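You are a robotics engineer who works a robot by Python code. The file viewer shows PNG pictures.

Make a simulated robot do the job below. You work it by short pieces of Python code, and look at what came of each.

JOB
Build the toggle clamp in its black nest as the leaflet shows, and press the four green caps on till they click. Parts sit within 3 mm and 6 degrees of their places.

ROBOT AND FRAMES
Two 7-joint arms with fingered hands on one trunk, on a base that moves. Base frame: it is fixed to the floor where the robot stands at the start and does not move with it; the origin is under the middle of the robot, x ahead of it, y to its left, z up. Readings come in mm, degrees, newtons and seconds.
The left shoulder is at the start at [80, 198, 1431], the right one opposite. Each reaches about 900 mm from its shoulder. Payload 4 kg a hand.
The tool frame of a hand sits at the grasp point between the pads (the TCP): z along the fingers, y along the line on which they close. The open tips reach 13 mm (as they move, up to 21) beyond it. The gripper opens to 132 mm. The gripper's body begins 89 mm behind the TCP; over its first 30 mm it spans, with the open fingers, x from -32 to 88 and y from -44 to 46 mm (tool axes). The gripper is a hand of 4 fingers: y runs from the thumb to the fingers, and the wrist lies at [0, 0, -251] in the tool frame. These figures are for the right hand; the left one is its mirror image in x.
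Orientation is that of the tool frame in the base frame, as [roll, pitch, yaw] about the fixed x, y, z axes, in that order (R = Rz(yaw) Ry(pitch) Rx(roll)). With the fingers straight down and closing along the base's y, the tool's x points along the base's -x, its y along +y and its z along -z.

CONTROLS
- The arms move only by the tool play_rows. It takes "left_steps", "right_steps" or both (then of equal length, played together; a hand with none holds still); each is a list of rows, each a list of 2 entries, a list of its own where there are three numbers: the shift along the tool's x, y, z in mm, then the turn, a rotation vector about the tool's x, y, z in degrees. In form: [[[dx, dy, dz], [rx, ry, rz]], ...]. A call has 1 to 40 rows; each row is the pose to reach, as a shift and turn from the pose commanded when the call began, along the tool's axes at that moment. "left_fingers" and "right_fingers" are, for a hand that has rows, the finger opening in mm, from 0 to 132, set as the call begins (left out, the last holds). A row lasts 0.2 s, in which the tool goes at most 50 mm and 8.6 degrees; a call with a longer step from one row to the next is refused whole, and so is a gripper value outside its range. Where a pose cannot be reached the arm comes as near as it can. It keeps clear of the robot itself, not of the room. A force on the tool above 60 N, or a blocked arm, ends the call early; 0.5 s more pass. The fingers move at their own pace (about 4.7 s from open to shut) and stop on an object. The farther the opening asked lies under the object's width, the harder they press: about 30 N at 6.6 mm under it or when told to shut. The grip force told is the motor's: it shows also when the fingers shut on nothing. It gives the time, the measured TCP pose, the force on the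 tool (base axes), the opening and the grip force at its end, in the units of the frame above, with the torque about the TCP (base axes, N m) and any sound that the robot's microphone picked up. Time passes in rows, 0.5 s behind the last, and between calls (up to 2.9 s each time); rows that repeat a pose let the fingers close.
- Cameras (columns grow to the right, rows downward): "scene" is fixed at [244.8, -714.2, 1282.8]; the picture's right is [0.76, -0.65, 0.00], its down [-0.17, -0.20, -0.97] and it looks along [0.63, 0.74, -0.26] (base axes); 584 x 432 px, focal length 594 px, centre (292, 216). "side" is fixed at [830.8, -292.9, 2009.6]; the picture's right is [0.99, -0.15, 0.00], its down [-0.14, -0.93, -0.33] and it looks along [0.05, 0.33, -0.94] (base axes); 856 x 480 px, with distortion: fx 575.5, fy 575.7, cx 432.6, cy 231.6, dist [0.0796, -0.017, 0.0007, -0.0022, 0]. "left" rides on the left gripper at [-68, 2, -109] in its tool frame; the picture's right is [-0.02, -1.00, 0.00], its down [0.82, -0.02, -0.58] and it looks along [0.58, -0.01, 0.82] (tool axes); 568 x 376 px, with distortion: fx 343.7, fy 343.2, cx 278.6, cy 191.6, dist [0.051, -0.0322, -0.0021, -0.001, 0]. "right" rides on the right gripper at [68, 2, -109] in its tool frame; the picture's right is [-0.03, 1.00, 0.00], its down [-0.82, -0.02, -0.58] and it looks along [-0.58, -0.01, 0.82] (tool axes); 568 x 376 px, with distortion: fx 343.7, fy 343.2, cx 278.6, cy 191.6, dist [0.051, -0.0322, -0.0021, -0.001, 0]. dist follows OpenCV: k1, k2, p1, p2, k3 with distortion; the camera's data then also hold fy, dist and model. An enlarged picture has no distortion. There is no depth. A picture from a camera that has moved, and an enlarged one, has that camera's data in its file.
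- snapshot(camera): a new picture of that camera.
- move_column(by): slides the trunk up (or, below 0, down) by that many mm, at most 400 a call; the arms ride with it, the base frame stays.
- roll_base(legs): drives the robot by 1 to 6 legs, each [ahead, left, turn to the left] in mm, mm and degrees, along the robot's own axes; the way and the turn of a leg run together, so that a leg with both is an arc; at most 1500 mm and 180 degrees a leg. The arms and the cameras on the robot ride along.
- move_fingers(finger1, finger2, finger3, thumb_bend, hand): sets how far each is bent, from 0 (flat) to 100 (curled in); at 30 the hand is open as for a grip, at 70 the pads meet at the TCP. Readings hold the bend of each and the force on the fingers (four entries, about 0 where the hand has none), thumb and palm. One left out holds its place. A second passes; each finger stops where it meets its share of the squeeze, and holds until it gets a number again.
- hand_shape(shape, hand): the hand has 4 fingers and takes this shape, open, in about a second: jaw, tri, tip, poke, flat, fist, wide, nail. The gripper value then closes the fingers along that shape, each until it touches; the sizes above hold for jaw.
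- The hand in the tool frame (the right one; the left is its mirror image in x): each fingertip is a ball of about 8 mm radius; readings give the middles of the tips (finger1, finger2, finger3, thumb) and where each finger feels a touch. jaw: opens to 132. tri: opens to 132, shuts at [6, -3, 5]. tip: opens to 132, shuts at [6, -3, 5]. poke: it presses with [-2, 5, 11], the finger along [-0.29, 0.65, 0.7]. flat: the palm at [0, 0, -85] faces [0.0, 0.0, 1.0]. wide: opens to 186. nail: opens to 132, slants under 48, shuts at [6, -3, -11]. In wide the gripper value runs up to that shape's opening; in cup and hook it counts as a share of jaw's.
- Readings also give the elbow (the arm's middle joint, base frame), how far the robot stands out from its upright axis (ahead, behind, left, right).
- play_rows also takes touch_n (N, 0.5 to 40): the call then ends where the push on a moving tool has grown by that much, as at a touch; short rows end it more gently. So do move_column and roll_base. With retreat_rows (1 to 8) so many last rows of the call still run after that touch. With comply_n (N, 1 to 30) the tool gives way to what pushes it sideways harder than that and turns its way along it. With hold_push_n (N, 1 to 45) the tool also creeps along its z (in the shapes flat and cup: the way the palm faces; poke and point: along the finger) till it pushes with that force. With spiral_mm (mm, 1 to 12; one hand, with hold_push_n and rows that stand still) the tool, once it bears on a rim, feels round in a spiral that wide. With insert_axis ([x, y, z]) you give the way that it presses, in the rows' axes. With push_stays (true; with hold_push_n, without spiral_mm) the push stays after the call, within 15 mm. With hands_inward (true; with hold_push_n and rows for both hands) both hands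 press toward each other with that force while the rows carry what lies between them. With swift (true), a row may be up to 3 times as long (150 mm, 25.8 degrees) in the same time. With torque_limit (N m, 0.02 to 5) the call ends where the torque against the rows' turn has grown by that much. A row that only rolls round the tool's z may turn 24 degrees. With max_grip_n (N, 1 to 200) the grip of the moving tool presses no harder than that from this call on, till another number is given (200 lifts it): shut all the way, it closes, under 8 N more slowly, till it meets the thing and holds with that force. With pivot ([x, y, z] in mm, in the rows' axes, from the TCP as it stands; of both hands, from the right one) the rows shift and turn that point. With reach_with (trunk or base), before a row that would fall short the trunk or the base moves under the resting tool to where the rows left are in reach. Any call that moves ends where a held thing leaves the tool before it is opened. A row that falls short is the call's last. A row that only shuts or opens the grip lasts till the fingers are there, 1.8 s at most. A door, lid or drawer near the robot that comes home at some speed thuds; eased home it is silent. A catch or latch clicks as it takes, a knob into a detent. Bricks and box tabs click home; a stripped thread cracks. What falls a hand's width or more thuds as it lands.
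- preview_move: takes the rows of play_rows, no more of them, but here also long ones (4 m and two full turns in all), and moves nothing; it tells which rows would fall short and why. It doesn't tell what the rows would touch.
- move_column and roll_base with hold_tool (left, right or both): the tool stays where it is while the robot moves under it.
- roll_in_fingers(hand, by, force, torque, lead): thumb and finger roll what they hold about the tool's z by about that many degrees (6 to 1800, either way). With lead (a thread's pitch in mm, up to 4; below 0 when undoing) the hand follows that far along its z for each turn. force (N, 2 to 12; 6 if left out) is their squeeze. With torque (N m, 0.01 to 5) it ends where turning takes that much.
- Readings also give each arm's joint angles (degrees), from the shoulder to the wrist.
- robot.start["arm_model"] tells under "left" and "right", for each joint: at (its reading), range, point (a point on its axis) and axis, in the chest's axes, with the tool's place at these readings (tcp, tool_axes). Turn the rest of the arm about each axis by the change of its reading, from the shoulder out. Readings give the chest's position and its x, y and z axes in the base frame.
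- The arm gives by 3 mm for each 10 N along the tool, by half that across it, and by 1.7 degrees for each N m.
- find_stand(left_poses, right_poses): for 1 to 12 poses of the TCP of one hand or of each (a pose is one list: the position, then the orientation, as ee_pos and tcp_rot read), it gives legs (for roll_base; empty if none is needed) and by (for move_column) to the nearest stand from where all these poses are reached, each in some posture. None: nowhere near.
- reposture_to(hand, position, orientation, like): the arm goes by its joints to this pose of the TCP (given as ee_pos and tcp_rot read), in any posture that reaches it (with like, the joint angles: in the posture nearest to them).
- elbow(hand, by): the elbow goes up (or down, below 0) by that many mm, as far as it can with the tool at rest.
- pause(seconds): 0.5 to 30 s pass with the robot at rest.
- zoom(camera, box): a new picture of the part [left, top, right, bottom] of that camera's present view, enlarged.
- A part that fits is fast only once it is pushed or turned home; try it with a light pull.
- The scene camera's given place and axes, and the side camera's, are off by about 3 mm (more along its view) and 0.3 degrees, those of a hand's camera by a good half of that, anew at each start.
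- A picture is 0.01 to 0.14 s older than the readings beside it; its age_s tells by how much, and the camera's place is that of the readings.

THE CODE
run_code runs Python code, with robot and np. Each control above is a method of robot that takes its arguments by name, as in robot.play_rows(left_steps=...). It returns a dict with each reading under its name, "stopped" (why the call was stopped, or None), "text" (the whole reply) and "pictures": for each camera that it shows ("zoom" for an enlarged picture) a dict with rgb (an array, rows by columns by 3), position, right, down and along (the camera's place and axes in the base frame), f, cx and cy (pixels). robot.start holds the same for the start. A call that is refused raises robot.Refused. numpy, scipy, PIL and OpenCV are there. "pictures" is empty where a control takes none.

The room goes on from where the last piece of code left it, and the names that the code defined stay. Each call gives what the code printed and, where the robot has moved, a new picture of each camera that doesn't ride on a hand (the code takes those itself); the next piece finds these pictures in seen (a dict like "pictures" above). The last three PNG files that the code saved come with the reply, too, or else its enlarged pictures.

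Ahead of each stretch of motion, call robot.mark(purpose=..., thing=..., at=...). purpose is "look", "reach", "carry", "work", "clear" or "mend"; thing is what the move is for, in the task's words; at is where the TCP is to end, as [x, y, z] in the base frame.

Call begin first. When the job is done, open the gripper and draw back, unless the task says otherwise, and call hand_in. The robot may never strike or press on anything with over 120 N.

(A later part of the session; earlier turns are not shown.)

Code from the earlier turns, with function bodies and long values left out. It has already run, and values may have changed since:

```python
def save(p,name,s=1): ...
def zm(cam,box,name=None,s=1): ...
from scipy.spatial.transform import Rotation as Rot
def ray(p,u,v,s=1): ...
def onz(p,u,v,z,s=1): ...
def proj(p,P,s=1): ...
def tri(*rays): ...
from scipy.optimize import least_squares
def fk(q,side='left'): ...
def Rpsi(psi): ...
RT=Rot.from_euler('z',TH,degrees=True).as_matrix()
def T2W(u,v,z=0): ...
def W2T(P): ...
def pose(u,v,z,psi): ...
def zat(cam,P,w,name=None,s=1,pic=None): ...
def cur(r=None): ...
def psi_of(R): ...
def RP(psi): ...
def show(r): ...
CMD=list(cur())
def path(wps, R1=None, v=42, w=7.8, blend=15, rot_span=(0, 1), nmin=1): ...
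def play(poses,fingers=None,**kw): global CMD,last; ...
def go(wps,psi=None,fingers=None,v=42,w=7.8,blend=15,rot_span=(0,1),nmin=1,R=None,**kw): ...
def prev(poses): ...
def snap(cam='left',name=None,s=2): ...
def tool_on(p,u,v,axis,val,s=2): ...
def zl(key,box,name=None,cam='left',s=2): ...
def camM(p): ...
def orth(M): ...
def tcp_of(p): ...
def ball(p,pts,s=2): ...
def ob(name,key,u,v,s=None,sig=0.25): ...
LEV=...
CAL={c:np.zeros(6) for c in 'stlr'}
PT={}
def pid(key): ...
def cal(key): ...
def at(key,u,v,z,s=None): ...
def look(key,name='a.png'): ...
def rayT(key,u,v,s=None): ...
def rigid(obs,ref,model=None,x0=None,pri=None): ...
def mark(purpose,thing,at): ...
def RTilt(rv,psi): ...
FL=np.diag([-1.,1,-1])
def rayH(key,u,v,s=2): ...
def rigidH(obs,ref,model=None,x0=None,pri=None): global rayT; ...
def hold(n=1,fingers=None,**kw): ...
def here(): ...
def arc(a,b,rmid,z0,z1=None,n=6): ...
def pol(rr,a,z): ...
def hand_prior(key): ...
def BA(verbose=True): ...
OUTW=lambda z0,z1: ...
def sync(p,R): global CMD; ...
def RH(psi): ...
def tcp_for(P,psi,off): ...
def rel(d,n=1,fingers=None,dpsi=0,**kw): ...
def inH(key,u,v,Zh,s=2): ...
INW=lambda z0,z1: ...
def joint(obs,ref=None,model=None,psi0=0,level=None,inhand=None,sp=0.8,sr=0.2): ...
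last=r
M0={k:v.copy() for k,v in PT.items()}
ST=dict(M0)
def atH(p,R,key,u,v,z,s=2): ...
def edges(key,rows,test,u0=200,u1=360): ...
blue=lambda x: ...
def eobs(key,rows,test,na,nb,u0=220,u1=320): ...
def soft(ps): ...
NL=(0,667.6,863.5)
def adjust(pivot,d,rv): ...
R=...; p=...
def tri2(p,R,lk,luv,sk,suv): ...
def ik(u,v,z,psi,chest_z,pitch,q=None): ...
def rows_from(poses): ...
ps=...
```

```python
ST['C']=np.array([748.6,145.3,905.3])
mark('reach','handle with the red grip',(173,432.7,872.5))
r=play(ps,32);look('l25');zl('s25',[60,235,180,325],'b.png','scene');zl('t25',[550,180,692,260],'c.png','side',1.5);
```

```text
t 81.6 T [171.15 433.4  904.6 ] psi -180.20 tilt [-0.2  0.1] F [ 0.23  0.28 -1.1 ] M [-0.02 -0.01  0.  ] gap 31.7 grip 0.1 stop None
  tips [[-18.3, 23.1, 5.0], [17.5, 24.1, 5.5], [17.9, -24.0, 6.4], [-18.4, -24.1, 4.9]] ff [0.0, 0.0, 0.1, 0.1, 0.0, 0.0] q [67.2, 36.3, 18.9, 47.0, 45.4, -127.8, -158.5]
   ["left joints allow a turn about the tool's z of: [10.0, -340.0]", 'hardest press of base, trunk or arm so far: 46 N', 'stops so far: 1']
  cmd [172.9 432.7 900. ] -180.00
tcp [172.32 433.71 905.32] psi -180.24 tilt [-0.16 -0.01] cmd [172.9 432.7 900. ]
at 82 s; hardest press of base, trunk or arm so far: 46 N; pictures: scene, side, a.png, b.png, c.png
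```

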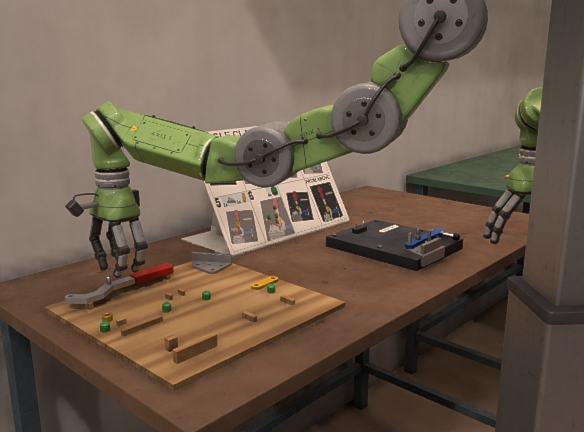

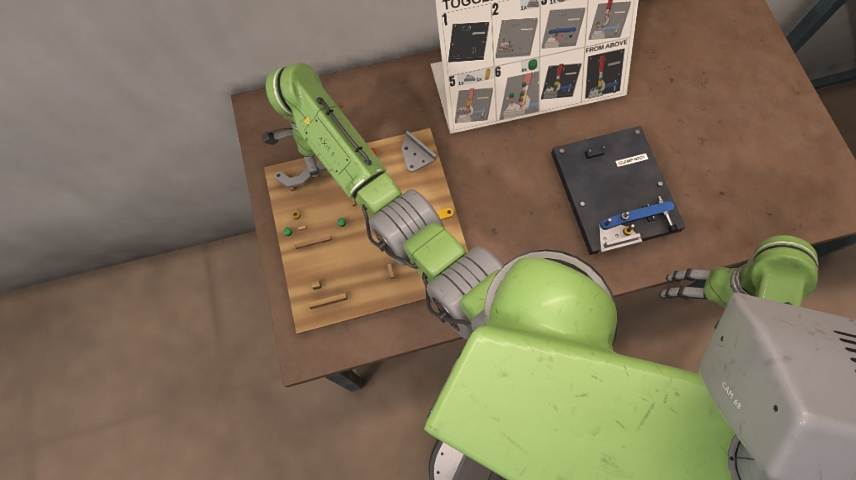

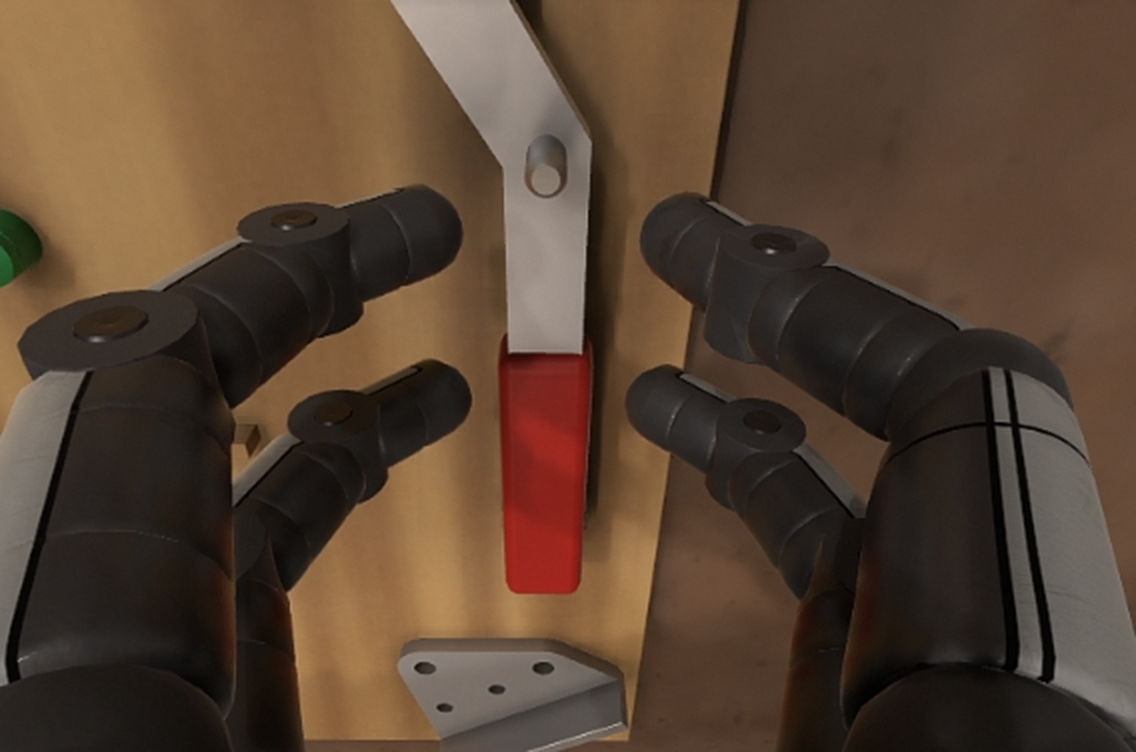

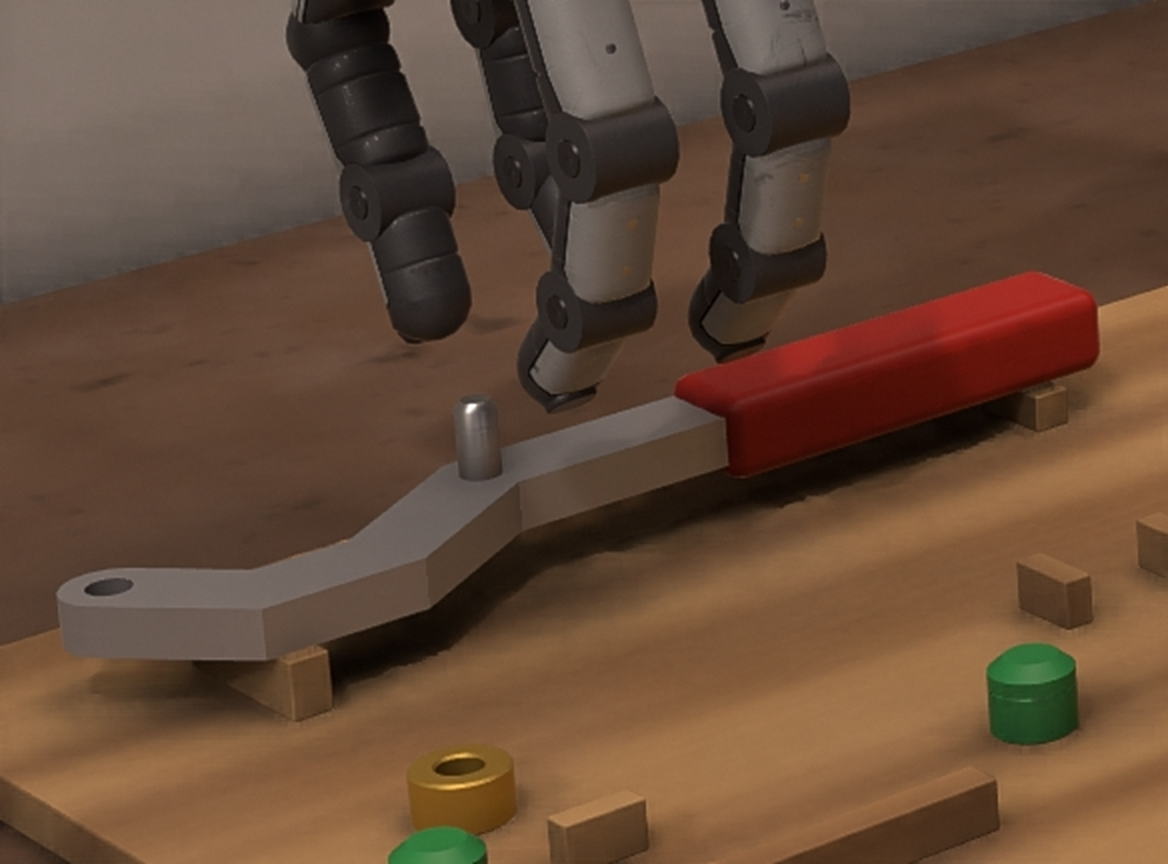

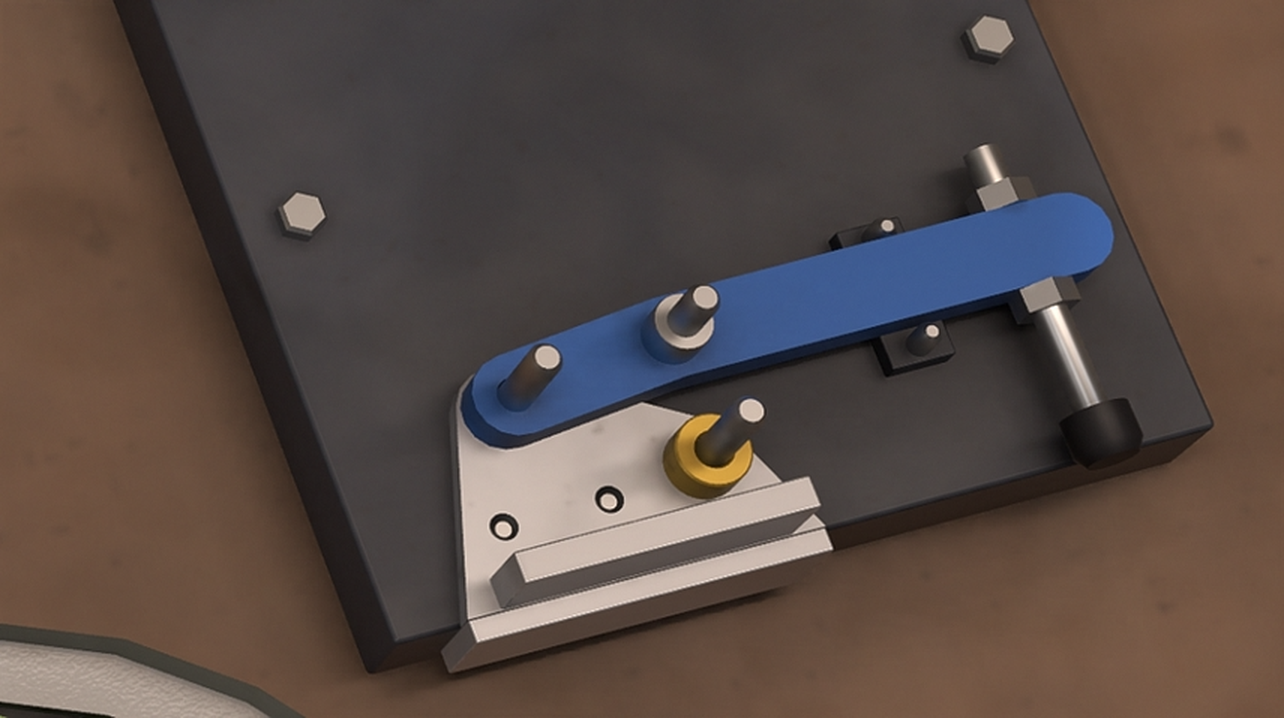

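```python
zl('l25a',[170,50,370,185],'a.png')
for k,uv in {'hpin':(545,179),'plA':(425,667),'plB':(543,668),'pl3':(497,689),'pl4':(445,708),'hc1':(502,168),'hc2':(591,140),'hr1':(508,353),'hr2':(584,354)}.items(): ob(k,'l25',*uv,sig=0.3)
for k,uv in {'hc1':(520,481),'hc2':(447,465),'hk1':(427,559),'hk2':(264,608),'hr1':(724,418),'hr2':(676,396)}.items(): ob(k,'s25',*uv)
for k,uv in {'hc1':(529,266),'hk1':(417,375),'hk2':(281,407)}.items(): ob(k,'t_hand',*uv)
LEV.append(['hhole','hc1','hc2','hk1','hk2','hr1','hr2'])
BA(False);M0={k:v.copy() for k,v in PT.items()};ST=dict(M0);print(CAL['l'])
print({n:np.round(M0[n],2).tolist() for n in ['A','B','hhole','hpin','hc1','hc2','hr1','hr2','nh1','nh2','n_fl']})
for n,uv in {'A':(546,356),'B':(751,411),'C':(705,298)}.items(): ST[n]=at('t25',*uv,M0['A'][2]);print(n,ST[n])
print('np check',at('t25',503,530,M0['np1'][2])-M0['np1'],at('t25',932,331,M0['na2'][2])-M0['na2'])
p,R=joint([('S',k,'l25',*uv) for k,uv in {'hpin':(545,179),'plA':(425,667),'plB':(543,668),'hc1':(502,168),'hc2':(591,140),'hr1':(508,353),'hr2':(584,354)}.items()])
```

```text
rms 0.19935970907358352 [('n_bl', 't_nest', np.float64(0.53)), ('Nrib_fl', 'l14', np.float64(0.5)), ('nh1', 'l14', np.float64(0.52))]
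[ 1.88  0.52  1.12 -0.03 -0.07  0.02]
{'A': [708.37, 141.08, 905.58], 'B': [748.61, 117.37, 905.6], 'hhole': [72.35, 433.01, 870.74], 'hpin': [148.4, 432.82, 885.78], 'hc1': [151.37, 423.88, 870.72], 'hc2': [145.92, 441.77, 870.71], 'hr1': [196.63, 424.04, 870.72], 'hr2': [197.03, 442.41, 870.66], 'nh1': [732.87, 307.01, 888.05], 'nh2': [764.44, 306.95, 888.09], 'n_fl': [667.52, 96.09, 863.6]}
A [708.96 141.76 905.58]
B [748.83 117.23 905.58]
C [748.9  145.52 905.58]
np check [0.19 0.03 0.  ] [0.04 0.09 0.  ]
hand [172.34 433.91 904.68] d [ 0.6   0.36 -0.28 -0.01 -0.04  0.09] cmd [172.9 432.7 900. ] res/sig [0.6, 0.8, 0.7, 0.9, 1.4, 0.8, 1.1]
at 82 s; hardest press of base, trunk or arm so far: 46 N; pictures: a.png
```

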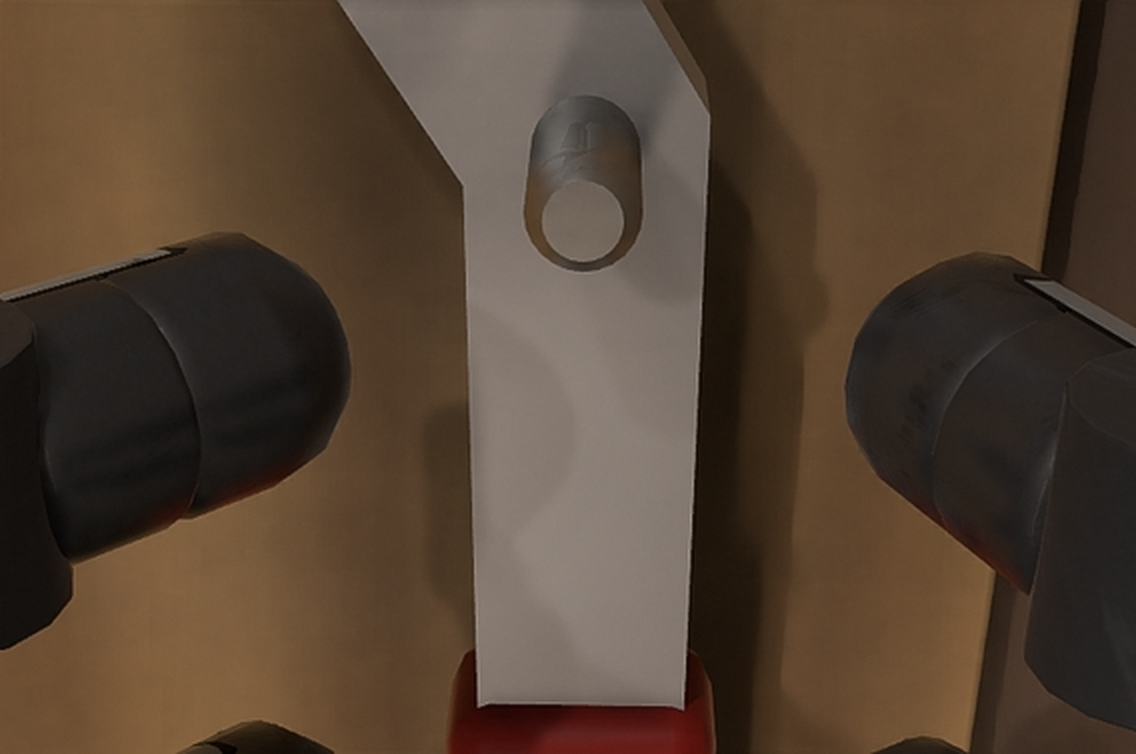

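```python
sync(p,R)
r=play(soft(path([(173.2,433.1,890),(173.2,433.1,872.3)],RP(-180),v=10,blend=3,rot_span=(0,0.6))),28)
look('l26');
```

```text
t 83.1 T [175.12 434.65 872.7 ] psi -180.20 tilt [-0.1  0. ] F [-0.57  0.27 -0.1 ] M [ 0.02 -0.   -0.01] gap 28.2 grip 0.1 stop None
  tips [[-18.0, 22.4, 5.6], [18.7, 22.2, 5.4], [18.3, -21.9, 5.3], [-17.9, -21.9, 5.1]] ff [0.1, 0.0, 0.1, 0.0, 0.0, 0.1] q [67.0, 37.3, 14.6, 45.7, 41.1, -120.5, -162.6]
   ["left joints allow a turn about the tool's z of: [10.0, -340.0]", 'hardest press of base, trunk or arm so far: 46 N', 'stops so far: 1']
  cmd [173.2 433.1 872.3] -180.00
tcp [175.13 434.22 872.15] psi -180.16 tilt [-0.04 -0.12] cmd [173.2 433.1 872.3]
at 83 s; hardest press of base, trunk or arm so far: 46 N; pictures: scene, side, a.png
```

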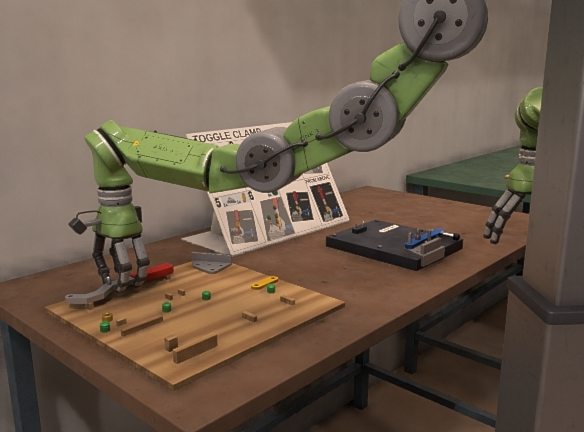

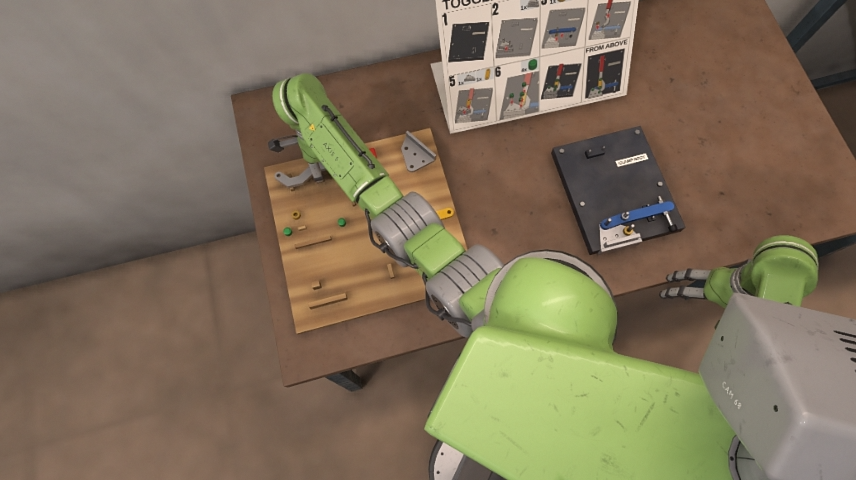

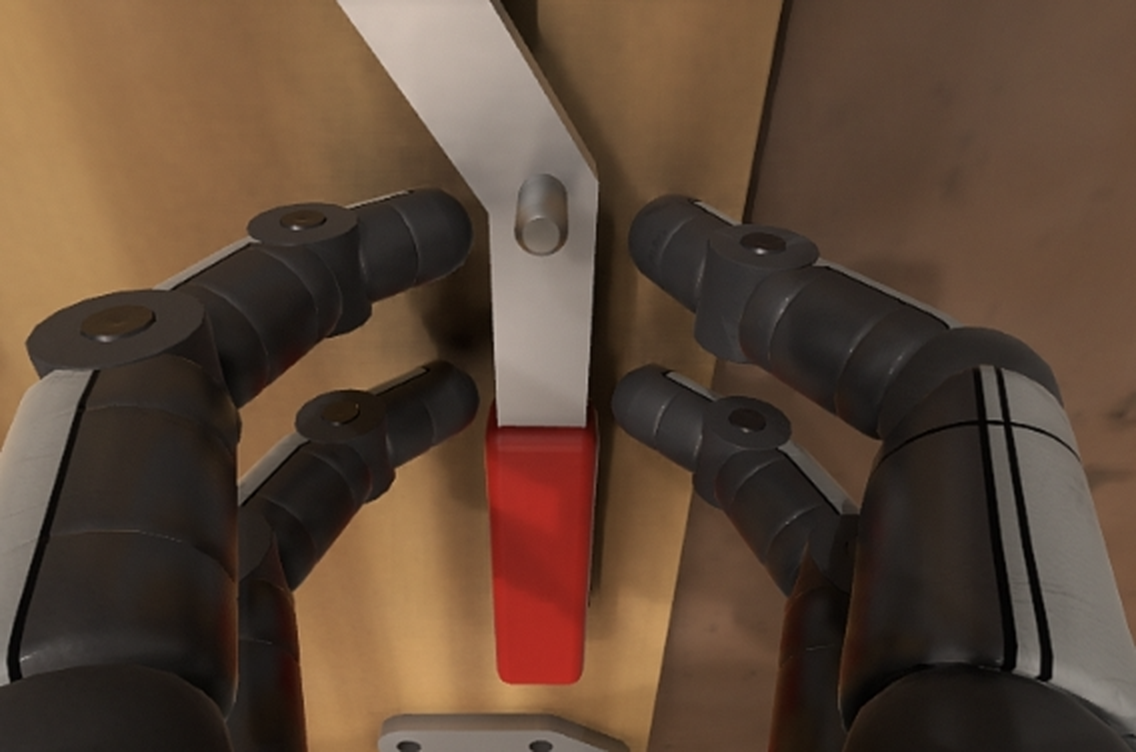

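```python
p,R=joint([('S',k,'l26',*uv) for k,uv in {'hpin':(541,234),'plA':(408,747),'plB':(540,746),'hc1':(488,213),'hc2':(599,182),'hr1':(498,426),'hr2':(586,427)}.items()])
sync(p,R)
q=(T2W(173.0,433.1,p[2]),RP(-180))
r=play([q]*7,0)
if r['left_finger_gap']>10 and min(np.array(r['left_finger forces'])[[0,1,2,4]])>10:
    mark('carry','handle with the red grip',(748.8,218,891))
    h=here();r=go([h+[0,0,14],h+[4,-6,30]],v=12,blend=4)
look('l27');zl('s27',[60,225,180,315],'b.png','scene');zl('l27a',[160,75,380,225],'c.png');
```

```text
hand [175.13 434.14 872.44] d [ 0.01 -0.3   0.01  0.12  0.01  0.12] cmd [173.2 433.1 872.3] res/sig [0.5, 0.7, 0.5, 0.3, 0.9, 0.6, 1.3]
t 84.6 T [172.54 433.24 872.3 ] psi -180.20 tilt [-0.1  0. ] F [-0.33 -0.26  0.6 ] M [-0.03  0.03  0.03] gap 15.1 grip 21.7 stop None
  tips [[-17.7, 13.5, 5.0], [18.5, 13.7, 4.8], [18.3, -14.2, 3.9], [-18.0, -14.7, 4.0]] ff [20.0, 19.8, 20.3, 0.1, 20.1, 0.0] q [67.3, 37.1, 14.7, 45.8, 41.1, -120.5, -162.9]
   ['left_mean force: [-0.21, 0.01, 0.0]', 'left_touch: [[-19.3, 9.2, 5.2], [19.1, 9.5, 5.4], [19.4, -8.6, 4.2], [-17.1, -9.4, 3.5]]', 'right_mean force: [0.16, -0.12, 0.26]', "left joints allow a turn about the tool's z of: [10.0, -340.0]", 'hardest press of base, trunk or arm so far: 46 N', 'stops so far: 1']
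  cmd [173.   433.1  872.44] -180.00
t 85.9 T [175.89 427.42 901.1 ] psi -180.20 tilt [-0.2  0.1] F [ 0.78 -1.1  -2.5 ] M [0.01 0.03 0.  ] gap 14.6 grip 29.6 stop None
  tips [[-18.3, 14.2, 3.7], [18.5, 13.2, 3.3], [18.3, -14.2, 3.9], [-17.7, -12.6, 3.5]] ff [27.2, 26.5, 26.0, 0.0, 27.8, 0.0] q [67.2, 33.6, 20.9, 48.5, 46.0, -128.8, -157.8]
   ['left_touch: [[-19.6, 8.9, 4.3], [19.0, 9.0, 4.2], [19.4, -9.1, 4.0], [-17.7, -8.7, 3.6]]', "left joints allow a turn about the tool's z of: [10.0, -340.0]", 'hardest press of base, trunk or arm so far: 46 N', 'stops so far: 1']
  cmd [177.   427.1  902.44] -180.00
tcp [175.25 429.06 901.16] psi -180.07 tilt [-0.21  0.15] cmd [177.   427.1  902.44]
at 86 s; hardest press of base, trunk or arm so far: 46 N; pictures: scene, side, a.png, b.png, c.png
```

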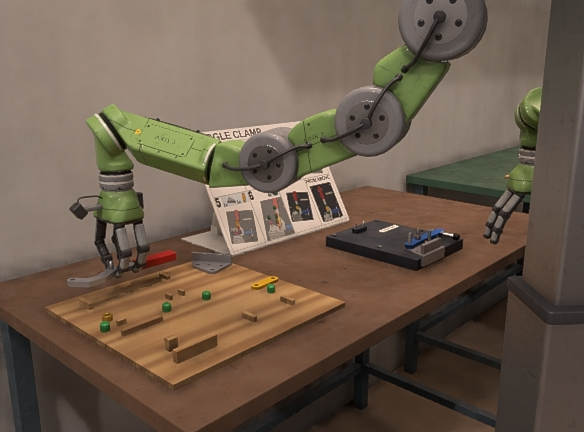

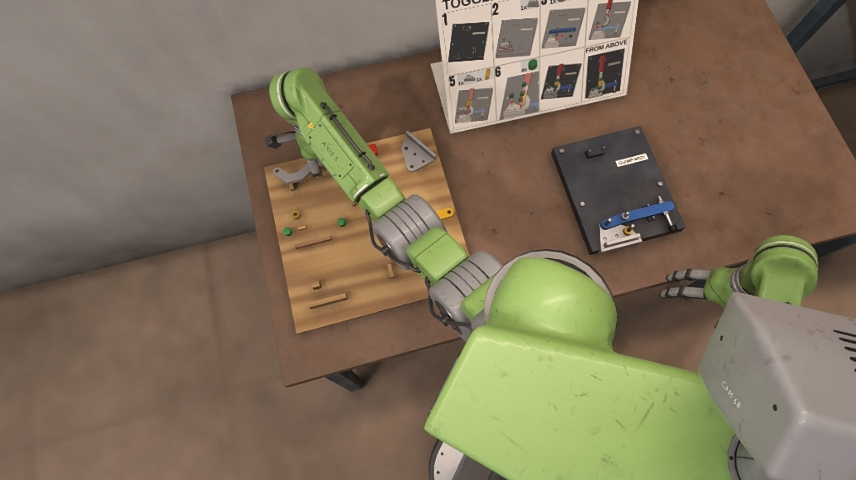

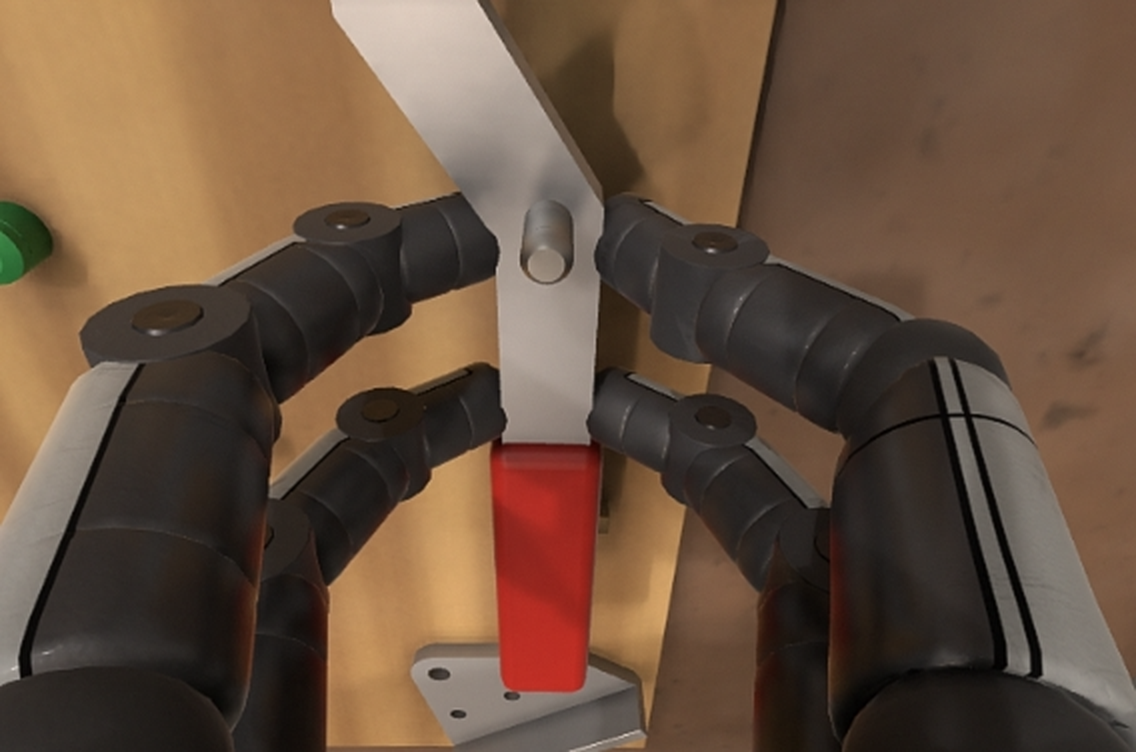

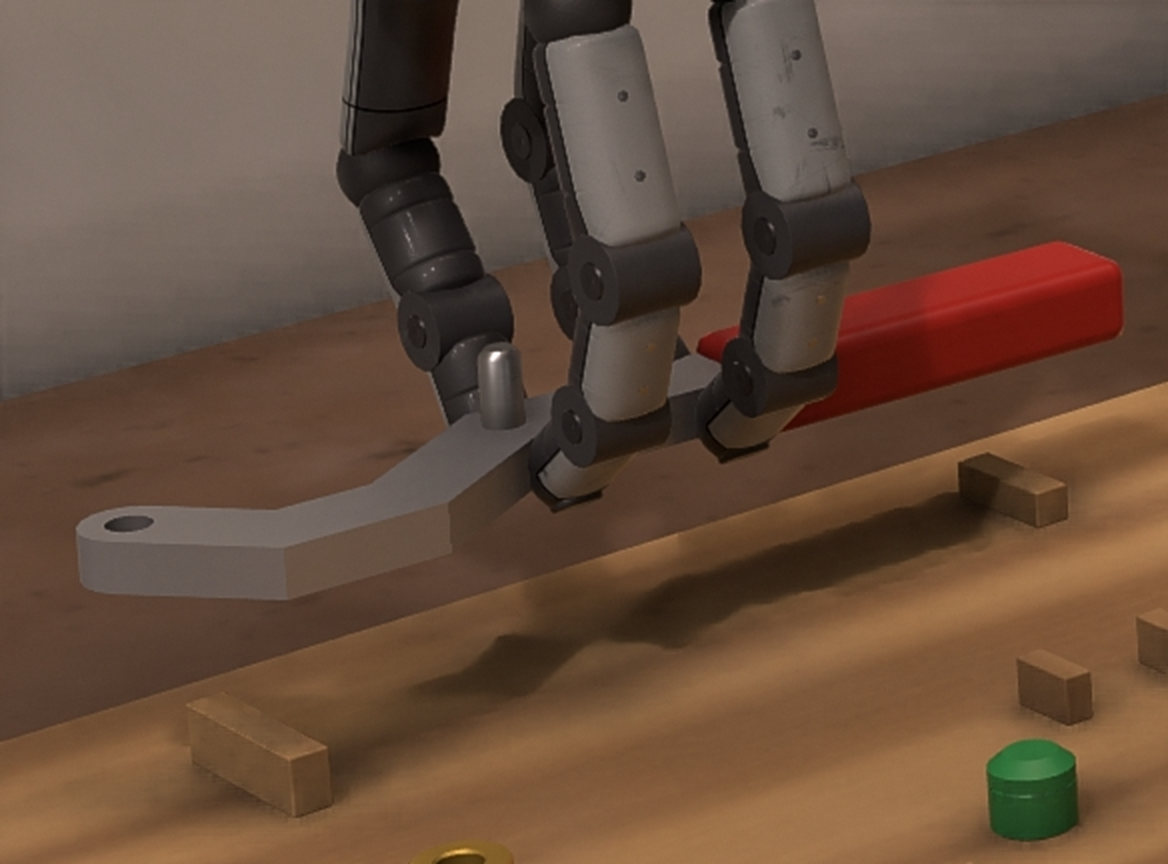

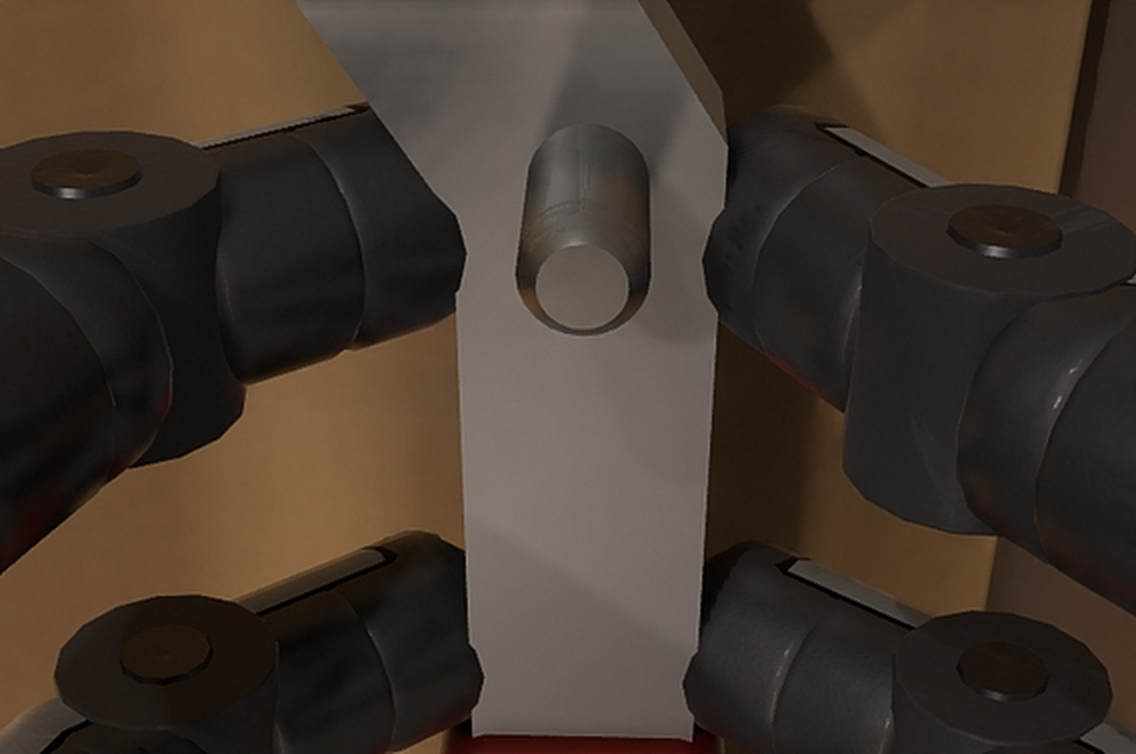

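```python
HM={k:M0[k].copy() for k in ['hhole','hpin','hc1','hc2','hk1','hk2','hr1','hr2']}
HM['end']=atH(p,R,'l26',539.5,670,872.0);print(HM['end'])
HM['ax']=HM['end'];HM['ax_d']=np.array([1.,0,0])
zl('t27',[240,140,382,220],'a.png','side',1.5)
HOBS=lambda k:[('P','hpin',k+'a',582,287),('P','hc2',k+'a',727,148),('P','hr1',k+'a',472,736),('P','hr2',k+'a',693,740),('P','hk1',k,333,13),('E','ax',k,543.5,677)]
Tp,p,R=joint(HOBS('l27')+[('P','hhole','s27',128,523.5),('P','hpin','s27',498,347),('P','hk1','s27',448,502),('P','hk2','s27',285,548),('S','plA','l27',438.5,673.5),('S','pl4','l27',458,714)],HM['hhole'],HM)
```

```text
[280.74 433.18 872.  ]
hand [175.53 427.6  900.53] d [-0.04 -0.63 -0.6   0.11 -0.01 -0.  ] cmd [177.   427.1  902.44] res/sig [1.6, 0.7, 1.1, 2.6, 2.2, 0.9, 1.2, 1.7, 1.2, 1.5, 0.0, 0.6]
part [ 76.48 427.72 902.18] rot [ 0.71  0.97 -0.13] in hand [99.05  0.12  1.31] [   1.21   -0.75 -179.99]
at 86 s; hardest press of base, trunk or arm so far: 46 N; pictures: a.png
```

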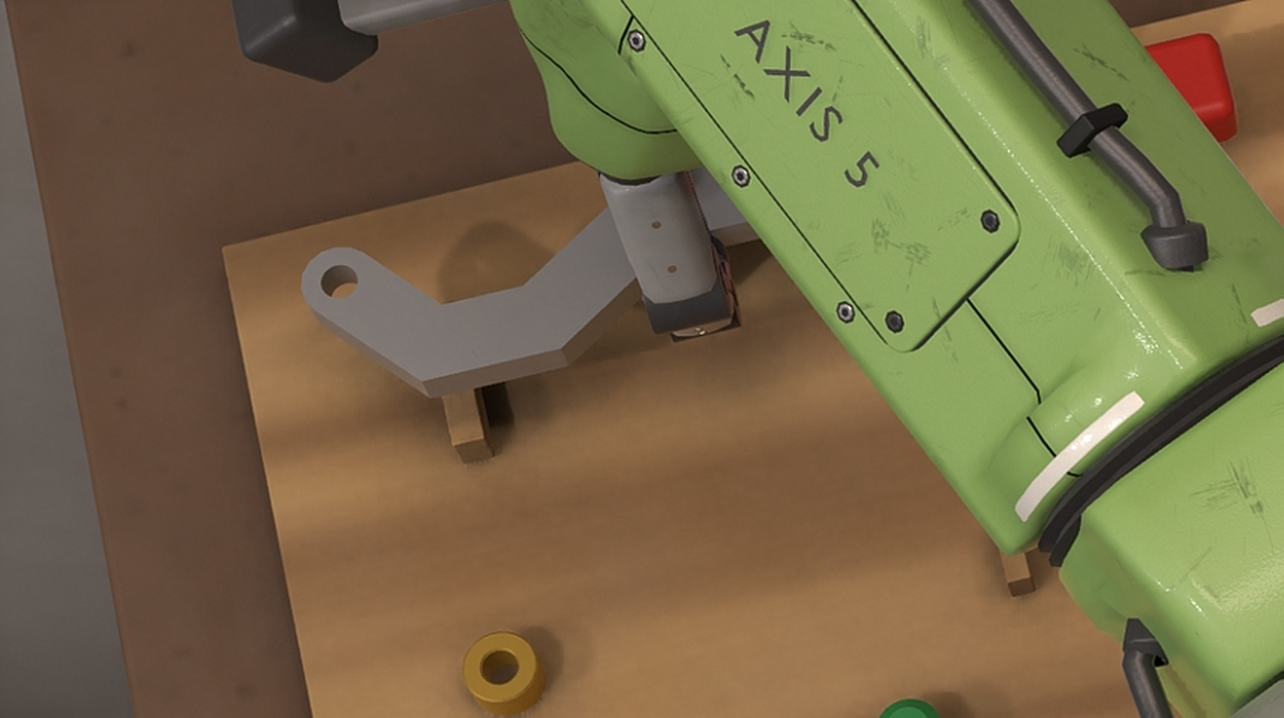

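```python
Tp,p,R=joint(HOBS('l27')+[('P','hhole','s27',128,523.5),('P','hpin','s27',498,347),('P','hk1','s27',448,502),('P','hk2','s27',285,548),('S','plA','l27',438.5,673.5),('S','pl4','l27',458,714),('P','hhole','t27',338,281),('P','hk2','t27',421,380),('P','hk1','t27',561,346)],HM['hhole'],HM)
def partR(T,ref): return np.array([T(ref+e)-T(ref) for e in np.eye(3)]).T
def goal(T,ref,p,R,target,yaw):
    Q=partR(T,ref);Rn=RH(yaw)@Q.T@R;return np.array(target)-Rn@(R.T@(T(ref)-p)),RT@Rn@FL
hH=(R.T@(Tp(HM['hhole'])-p),R.T@partR(Tp,HM['hhole']))
g,Rg=goal(Tp,HM['hhole'],p,R,ST['B']+[0,0,18],90);print(g,psi_of(Rg))
sync(p,R)
ps=soft(path([(200,412,922),pol(455,88,934),pol(440,66,938),pol(458,47,938),g+[-5,5,11],g],Rg,blend=12,rot_span=(0.05,0.9)));print(len(ps));prev(ps)
print('red end max v',max((W2T(a+b@[112,0,0])[1],W2T(a+b@[112,0,0])[0]) for a,b in ps if W2T(a+b@[112,0,0])[0]>430))
```

```text
hand [175.37 427.38 900.65] d [-0.2  -0.85 -0.49  0.08  0.01  0.08] cmd [177.   427.1  902.44] res/sig [1.8, 1.0, 0.8, 2.6, 2.3, 0.6, 1.0, 1.7, 1.7, 1.2, 0.1, 0.7, 1.8, 1.2, 1.8]
part [ 76.33 427.29 902.21] rot [ 0.55  0.93 -0.02] in hand [99.04  0.18  1.2 ] [   1.13   -0.54 -179.96]
[748.72 216.28 923.61] -90.0346226763341
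19
every row is in reach
left fingertips at the last pose, as now bent (base frame): [[1296.0, 126.0, 922.0], [1291.0, 162.0, 923.0], [1264.0, 158.0, 922.0], [1269.0, 123.0, 922.0]]
red end max v (np.float64(436.97530340326267), np.float64(502.80682196668033))
at 86 s; hardest press of base, trunk or arm so far: 46 N; pictures: scene, side
```

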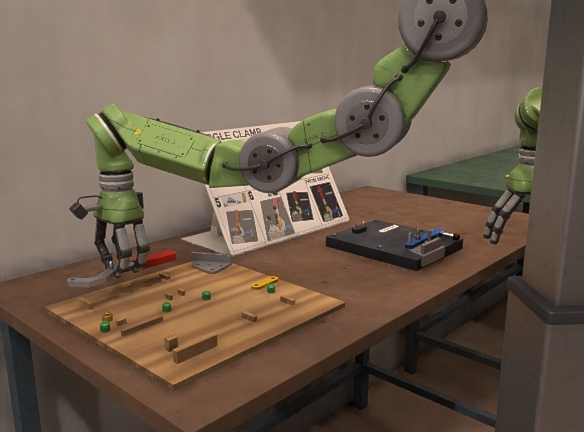

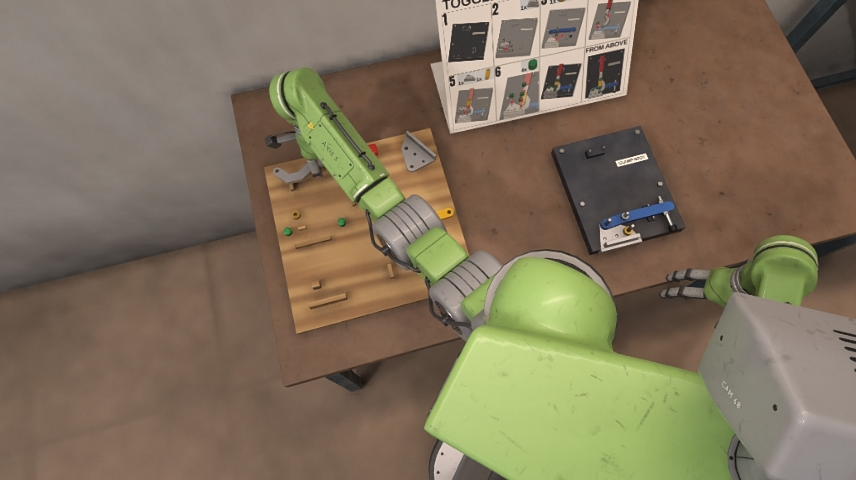

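```python
r=play(ps);look('l28');zl('l28a',[160,75,380,225]);zl('s28',[350,195,447,267],'b.png','scene');zl('l28b',[0,0,568,376]);zl('l28c',[150,215,390,376],'c.png');
```

```text
t 90.7 T [750.16 217.42 927.5 ] psi -89.90 tilt [0.5 0.7] F [ 0.09 -0.11 -2.5 ] M [-0.04  0.02  0.02] gap 14.6 grip 30.1 stop None
  tips [[-18.3, 14.2, 3.7], [18.5, 13.2, 3.3], [18.3, -14.2, 3.9], [-17.7, -12.6, 3.5]] ff [27.4, 26.2, 25.8, 0.0, 27.9, 0.1] q [-5.9, -6.5, 78.1, 31.6, 45.9, -128.6, 5.5]
   ['left_touch: [[-18.9, 8.7, 3.7], [19.0, 8.8, 3.4], [19.7, -9.1, 4.5], [-17.7, -9.1, 3.8]]', "left joints allow a turn about the tool's z of: [200.0, -170.0]", 'hardest press of base, trunk or arm so far: 46 N', 'stops so far: 1']
  cmd [748.72 216.28 923.61] -90.03
tcp [750.39 216.56 926.35] psi -89.74 tilt [0.45 0.55] cmd [748.72 216.28 923.61]
at 91 s; hardest press of base, trunk or arm so far: 46 N; pictures: scene, side, a.png, b.png, c.png
```

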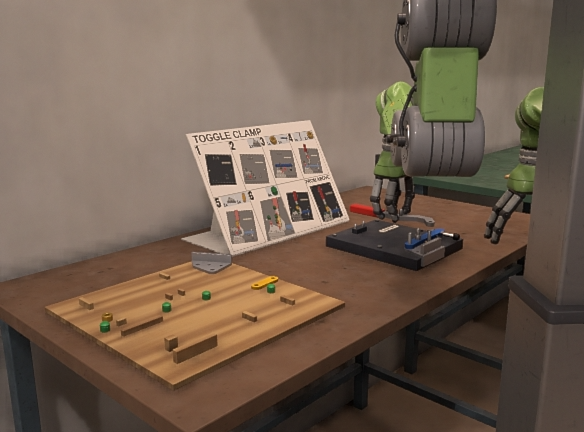

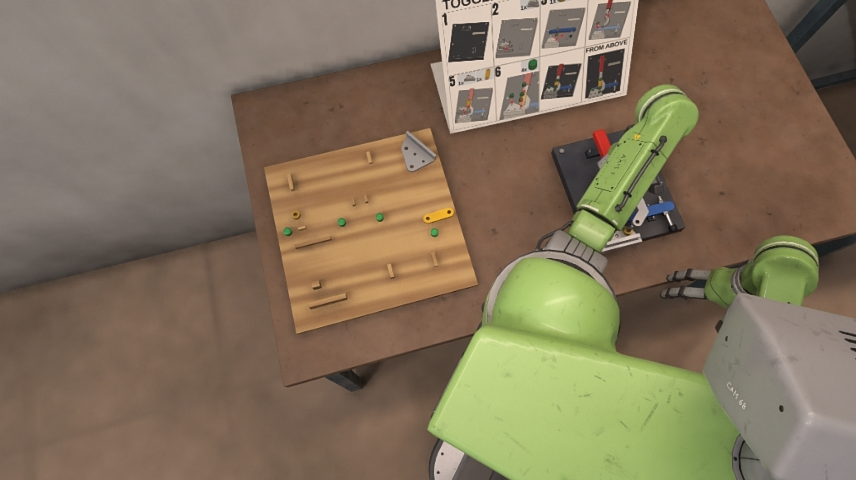

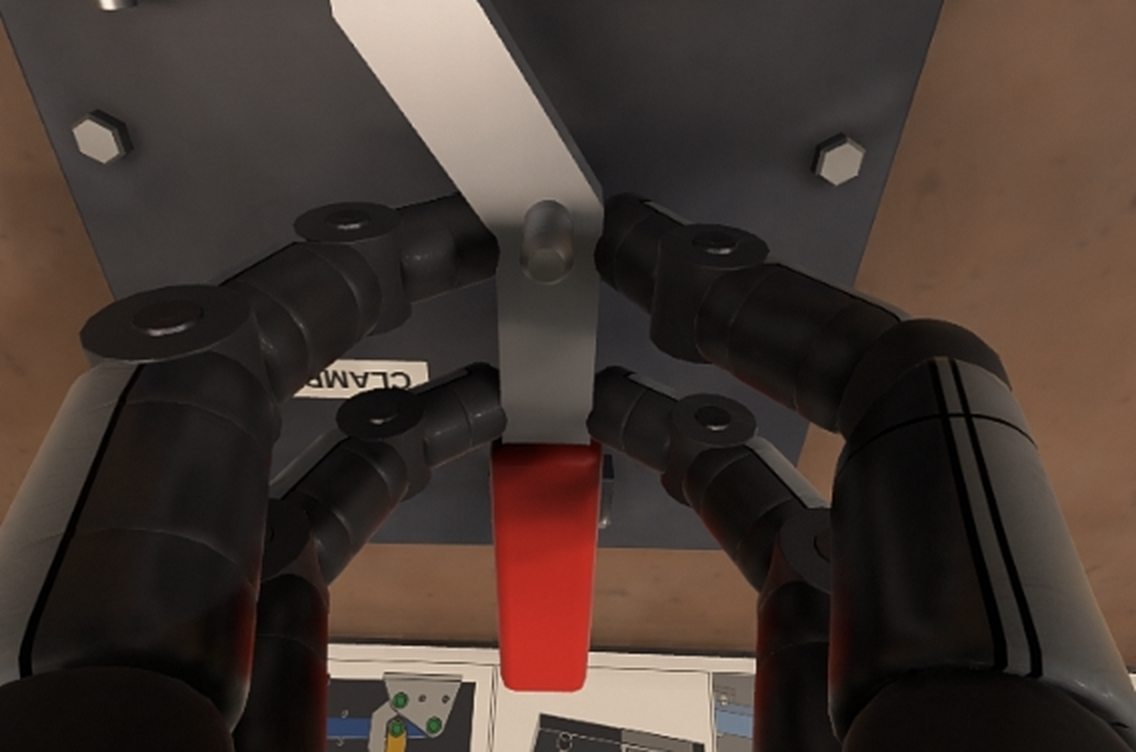

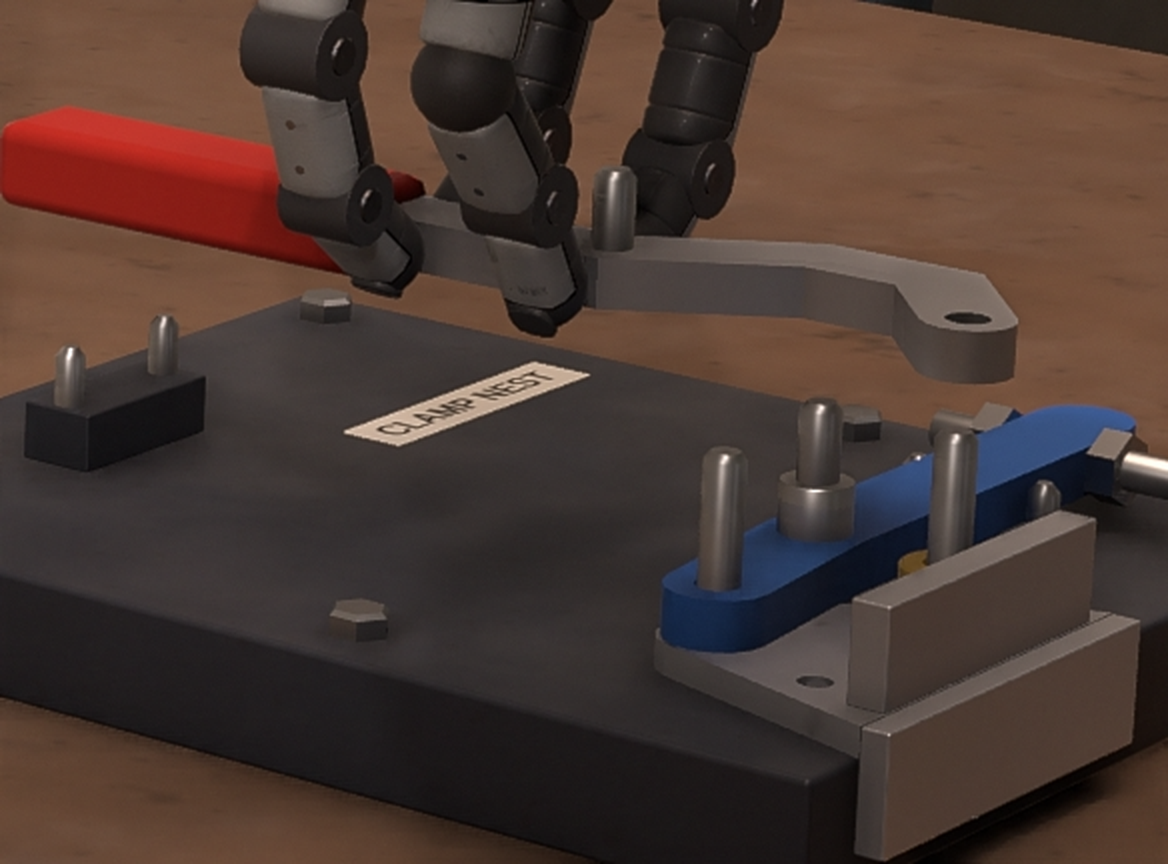

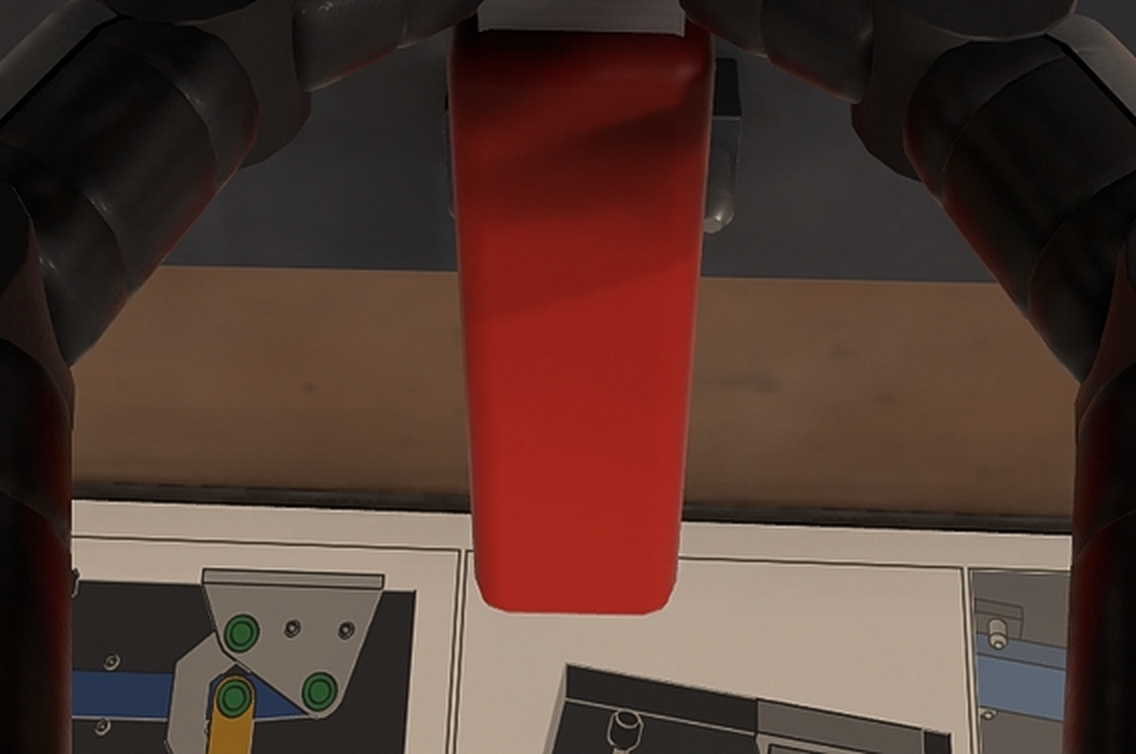

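```python
zl('t28',[550,180,692,260],'a.png','side',1.5)
O28=HOBS('l28')+[('P','hhole','s28',968,318),('P','hpin','s28',615,168),('P','hk2','s28',985,274),('S','boltL','l28',840,163),('S','boltR','l28',94,139),('S','lab_fl','l28',427,362),('S','nh1','l28c',713,227)]
Tp,p,R=joint(O28,HM['hhole'],HM,psi0=90);print(ST['B']-Tp(HM['hhole']))
```

```text
hand [750.21 216.4  925.7 ] d [-0.06 -0.59 -1.23  0.05  0.21 -0.06] cmd [748.72 216.28 923.61] res/sig [1.4, 0.6, 1.4, 2.5, 1.6, 1.2, 0.3, 1.8, 3.0, 1.9, 1.3, 0.7, 1.2]
part [750.46 117.1  926.6 ] rot [-0.32  0.23  0.08] in hand [99.29  0.04  2.08] [ -1.57   0.79 179.95]
[ -1.63   0.13 -21.02]
at 91 s; hardest press of base, trunk or arm so far: 46 N; pictures: a.png
```

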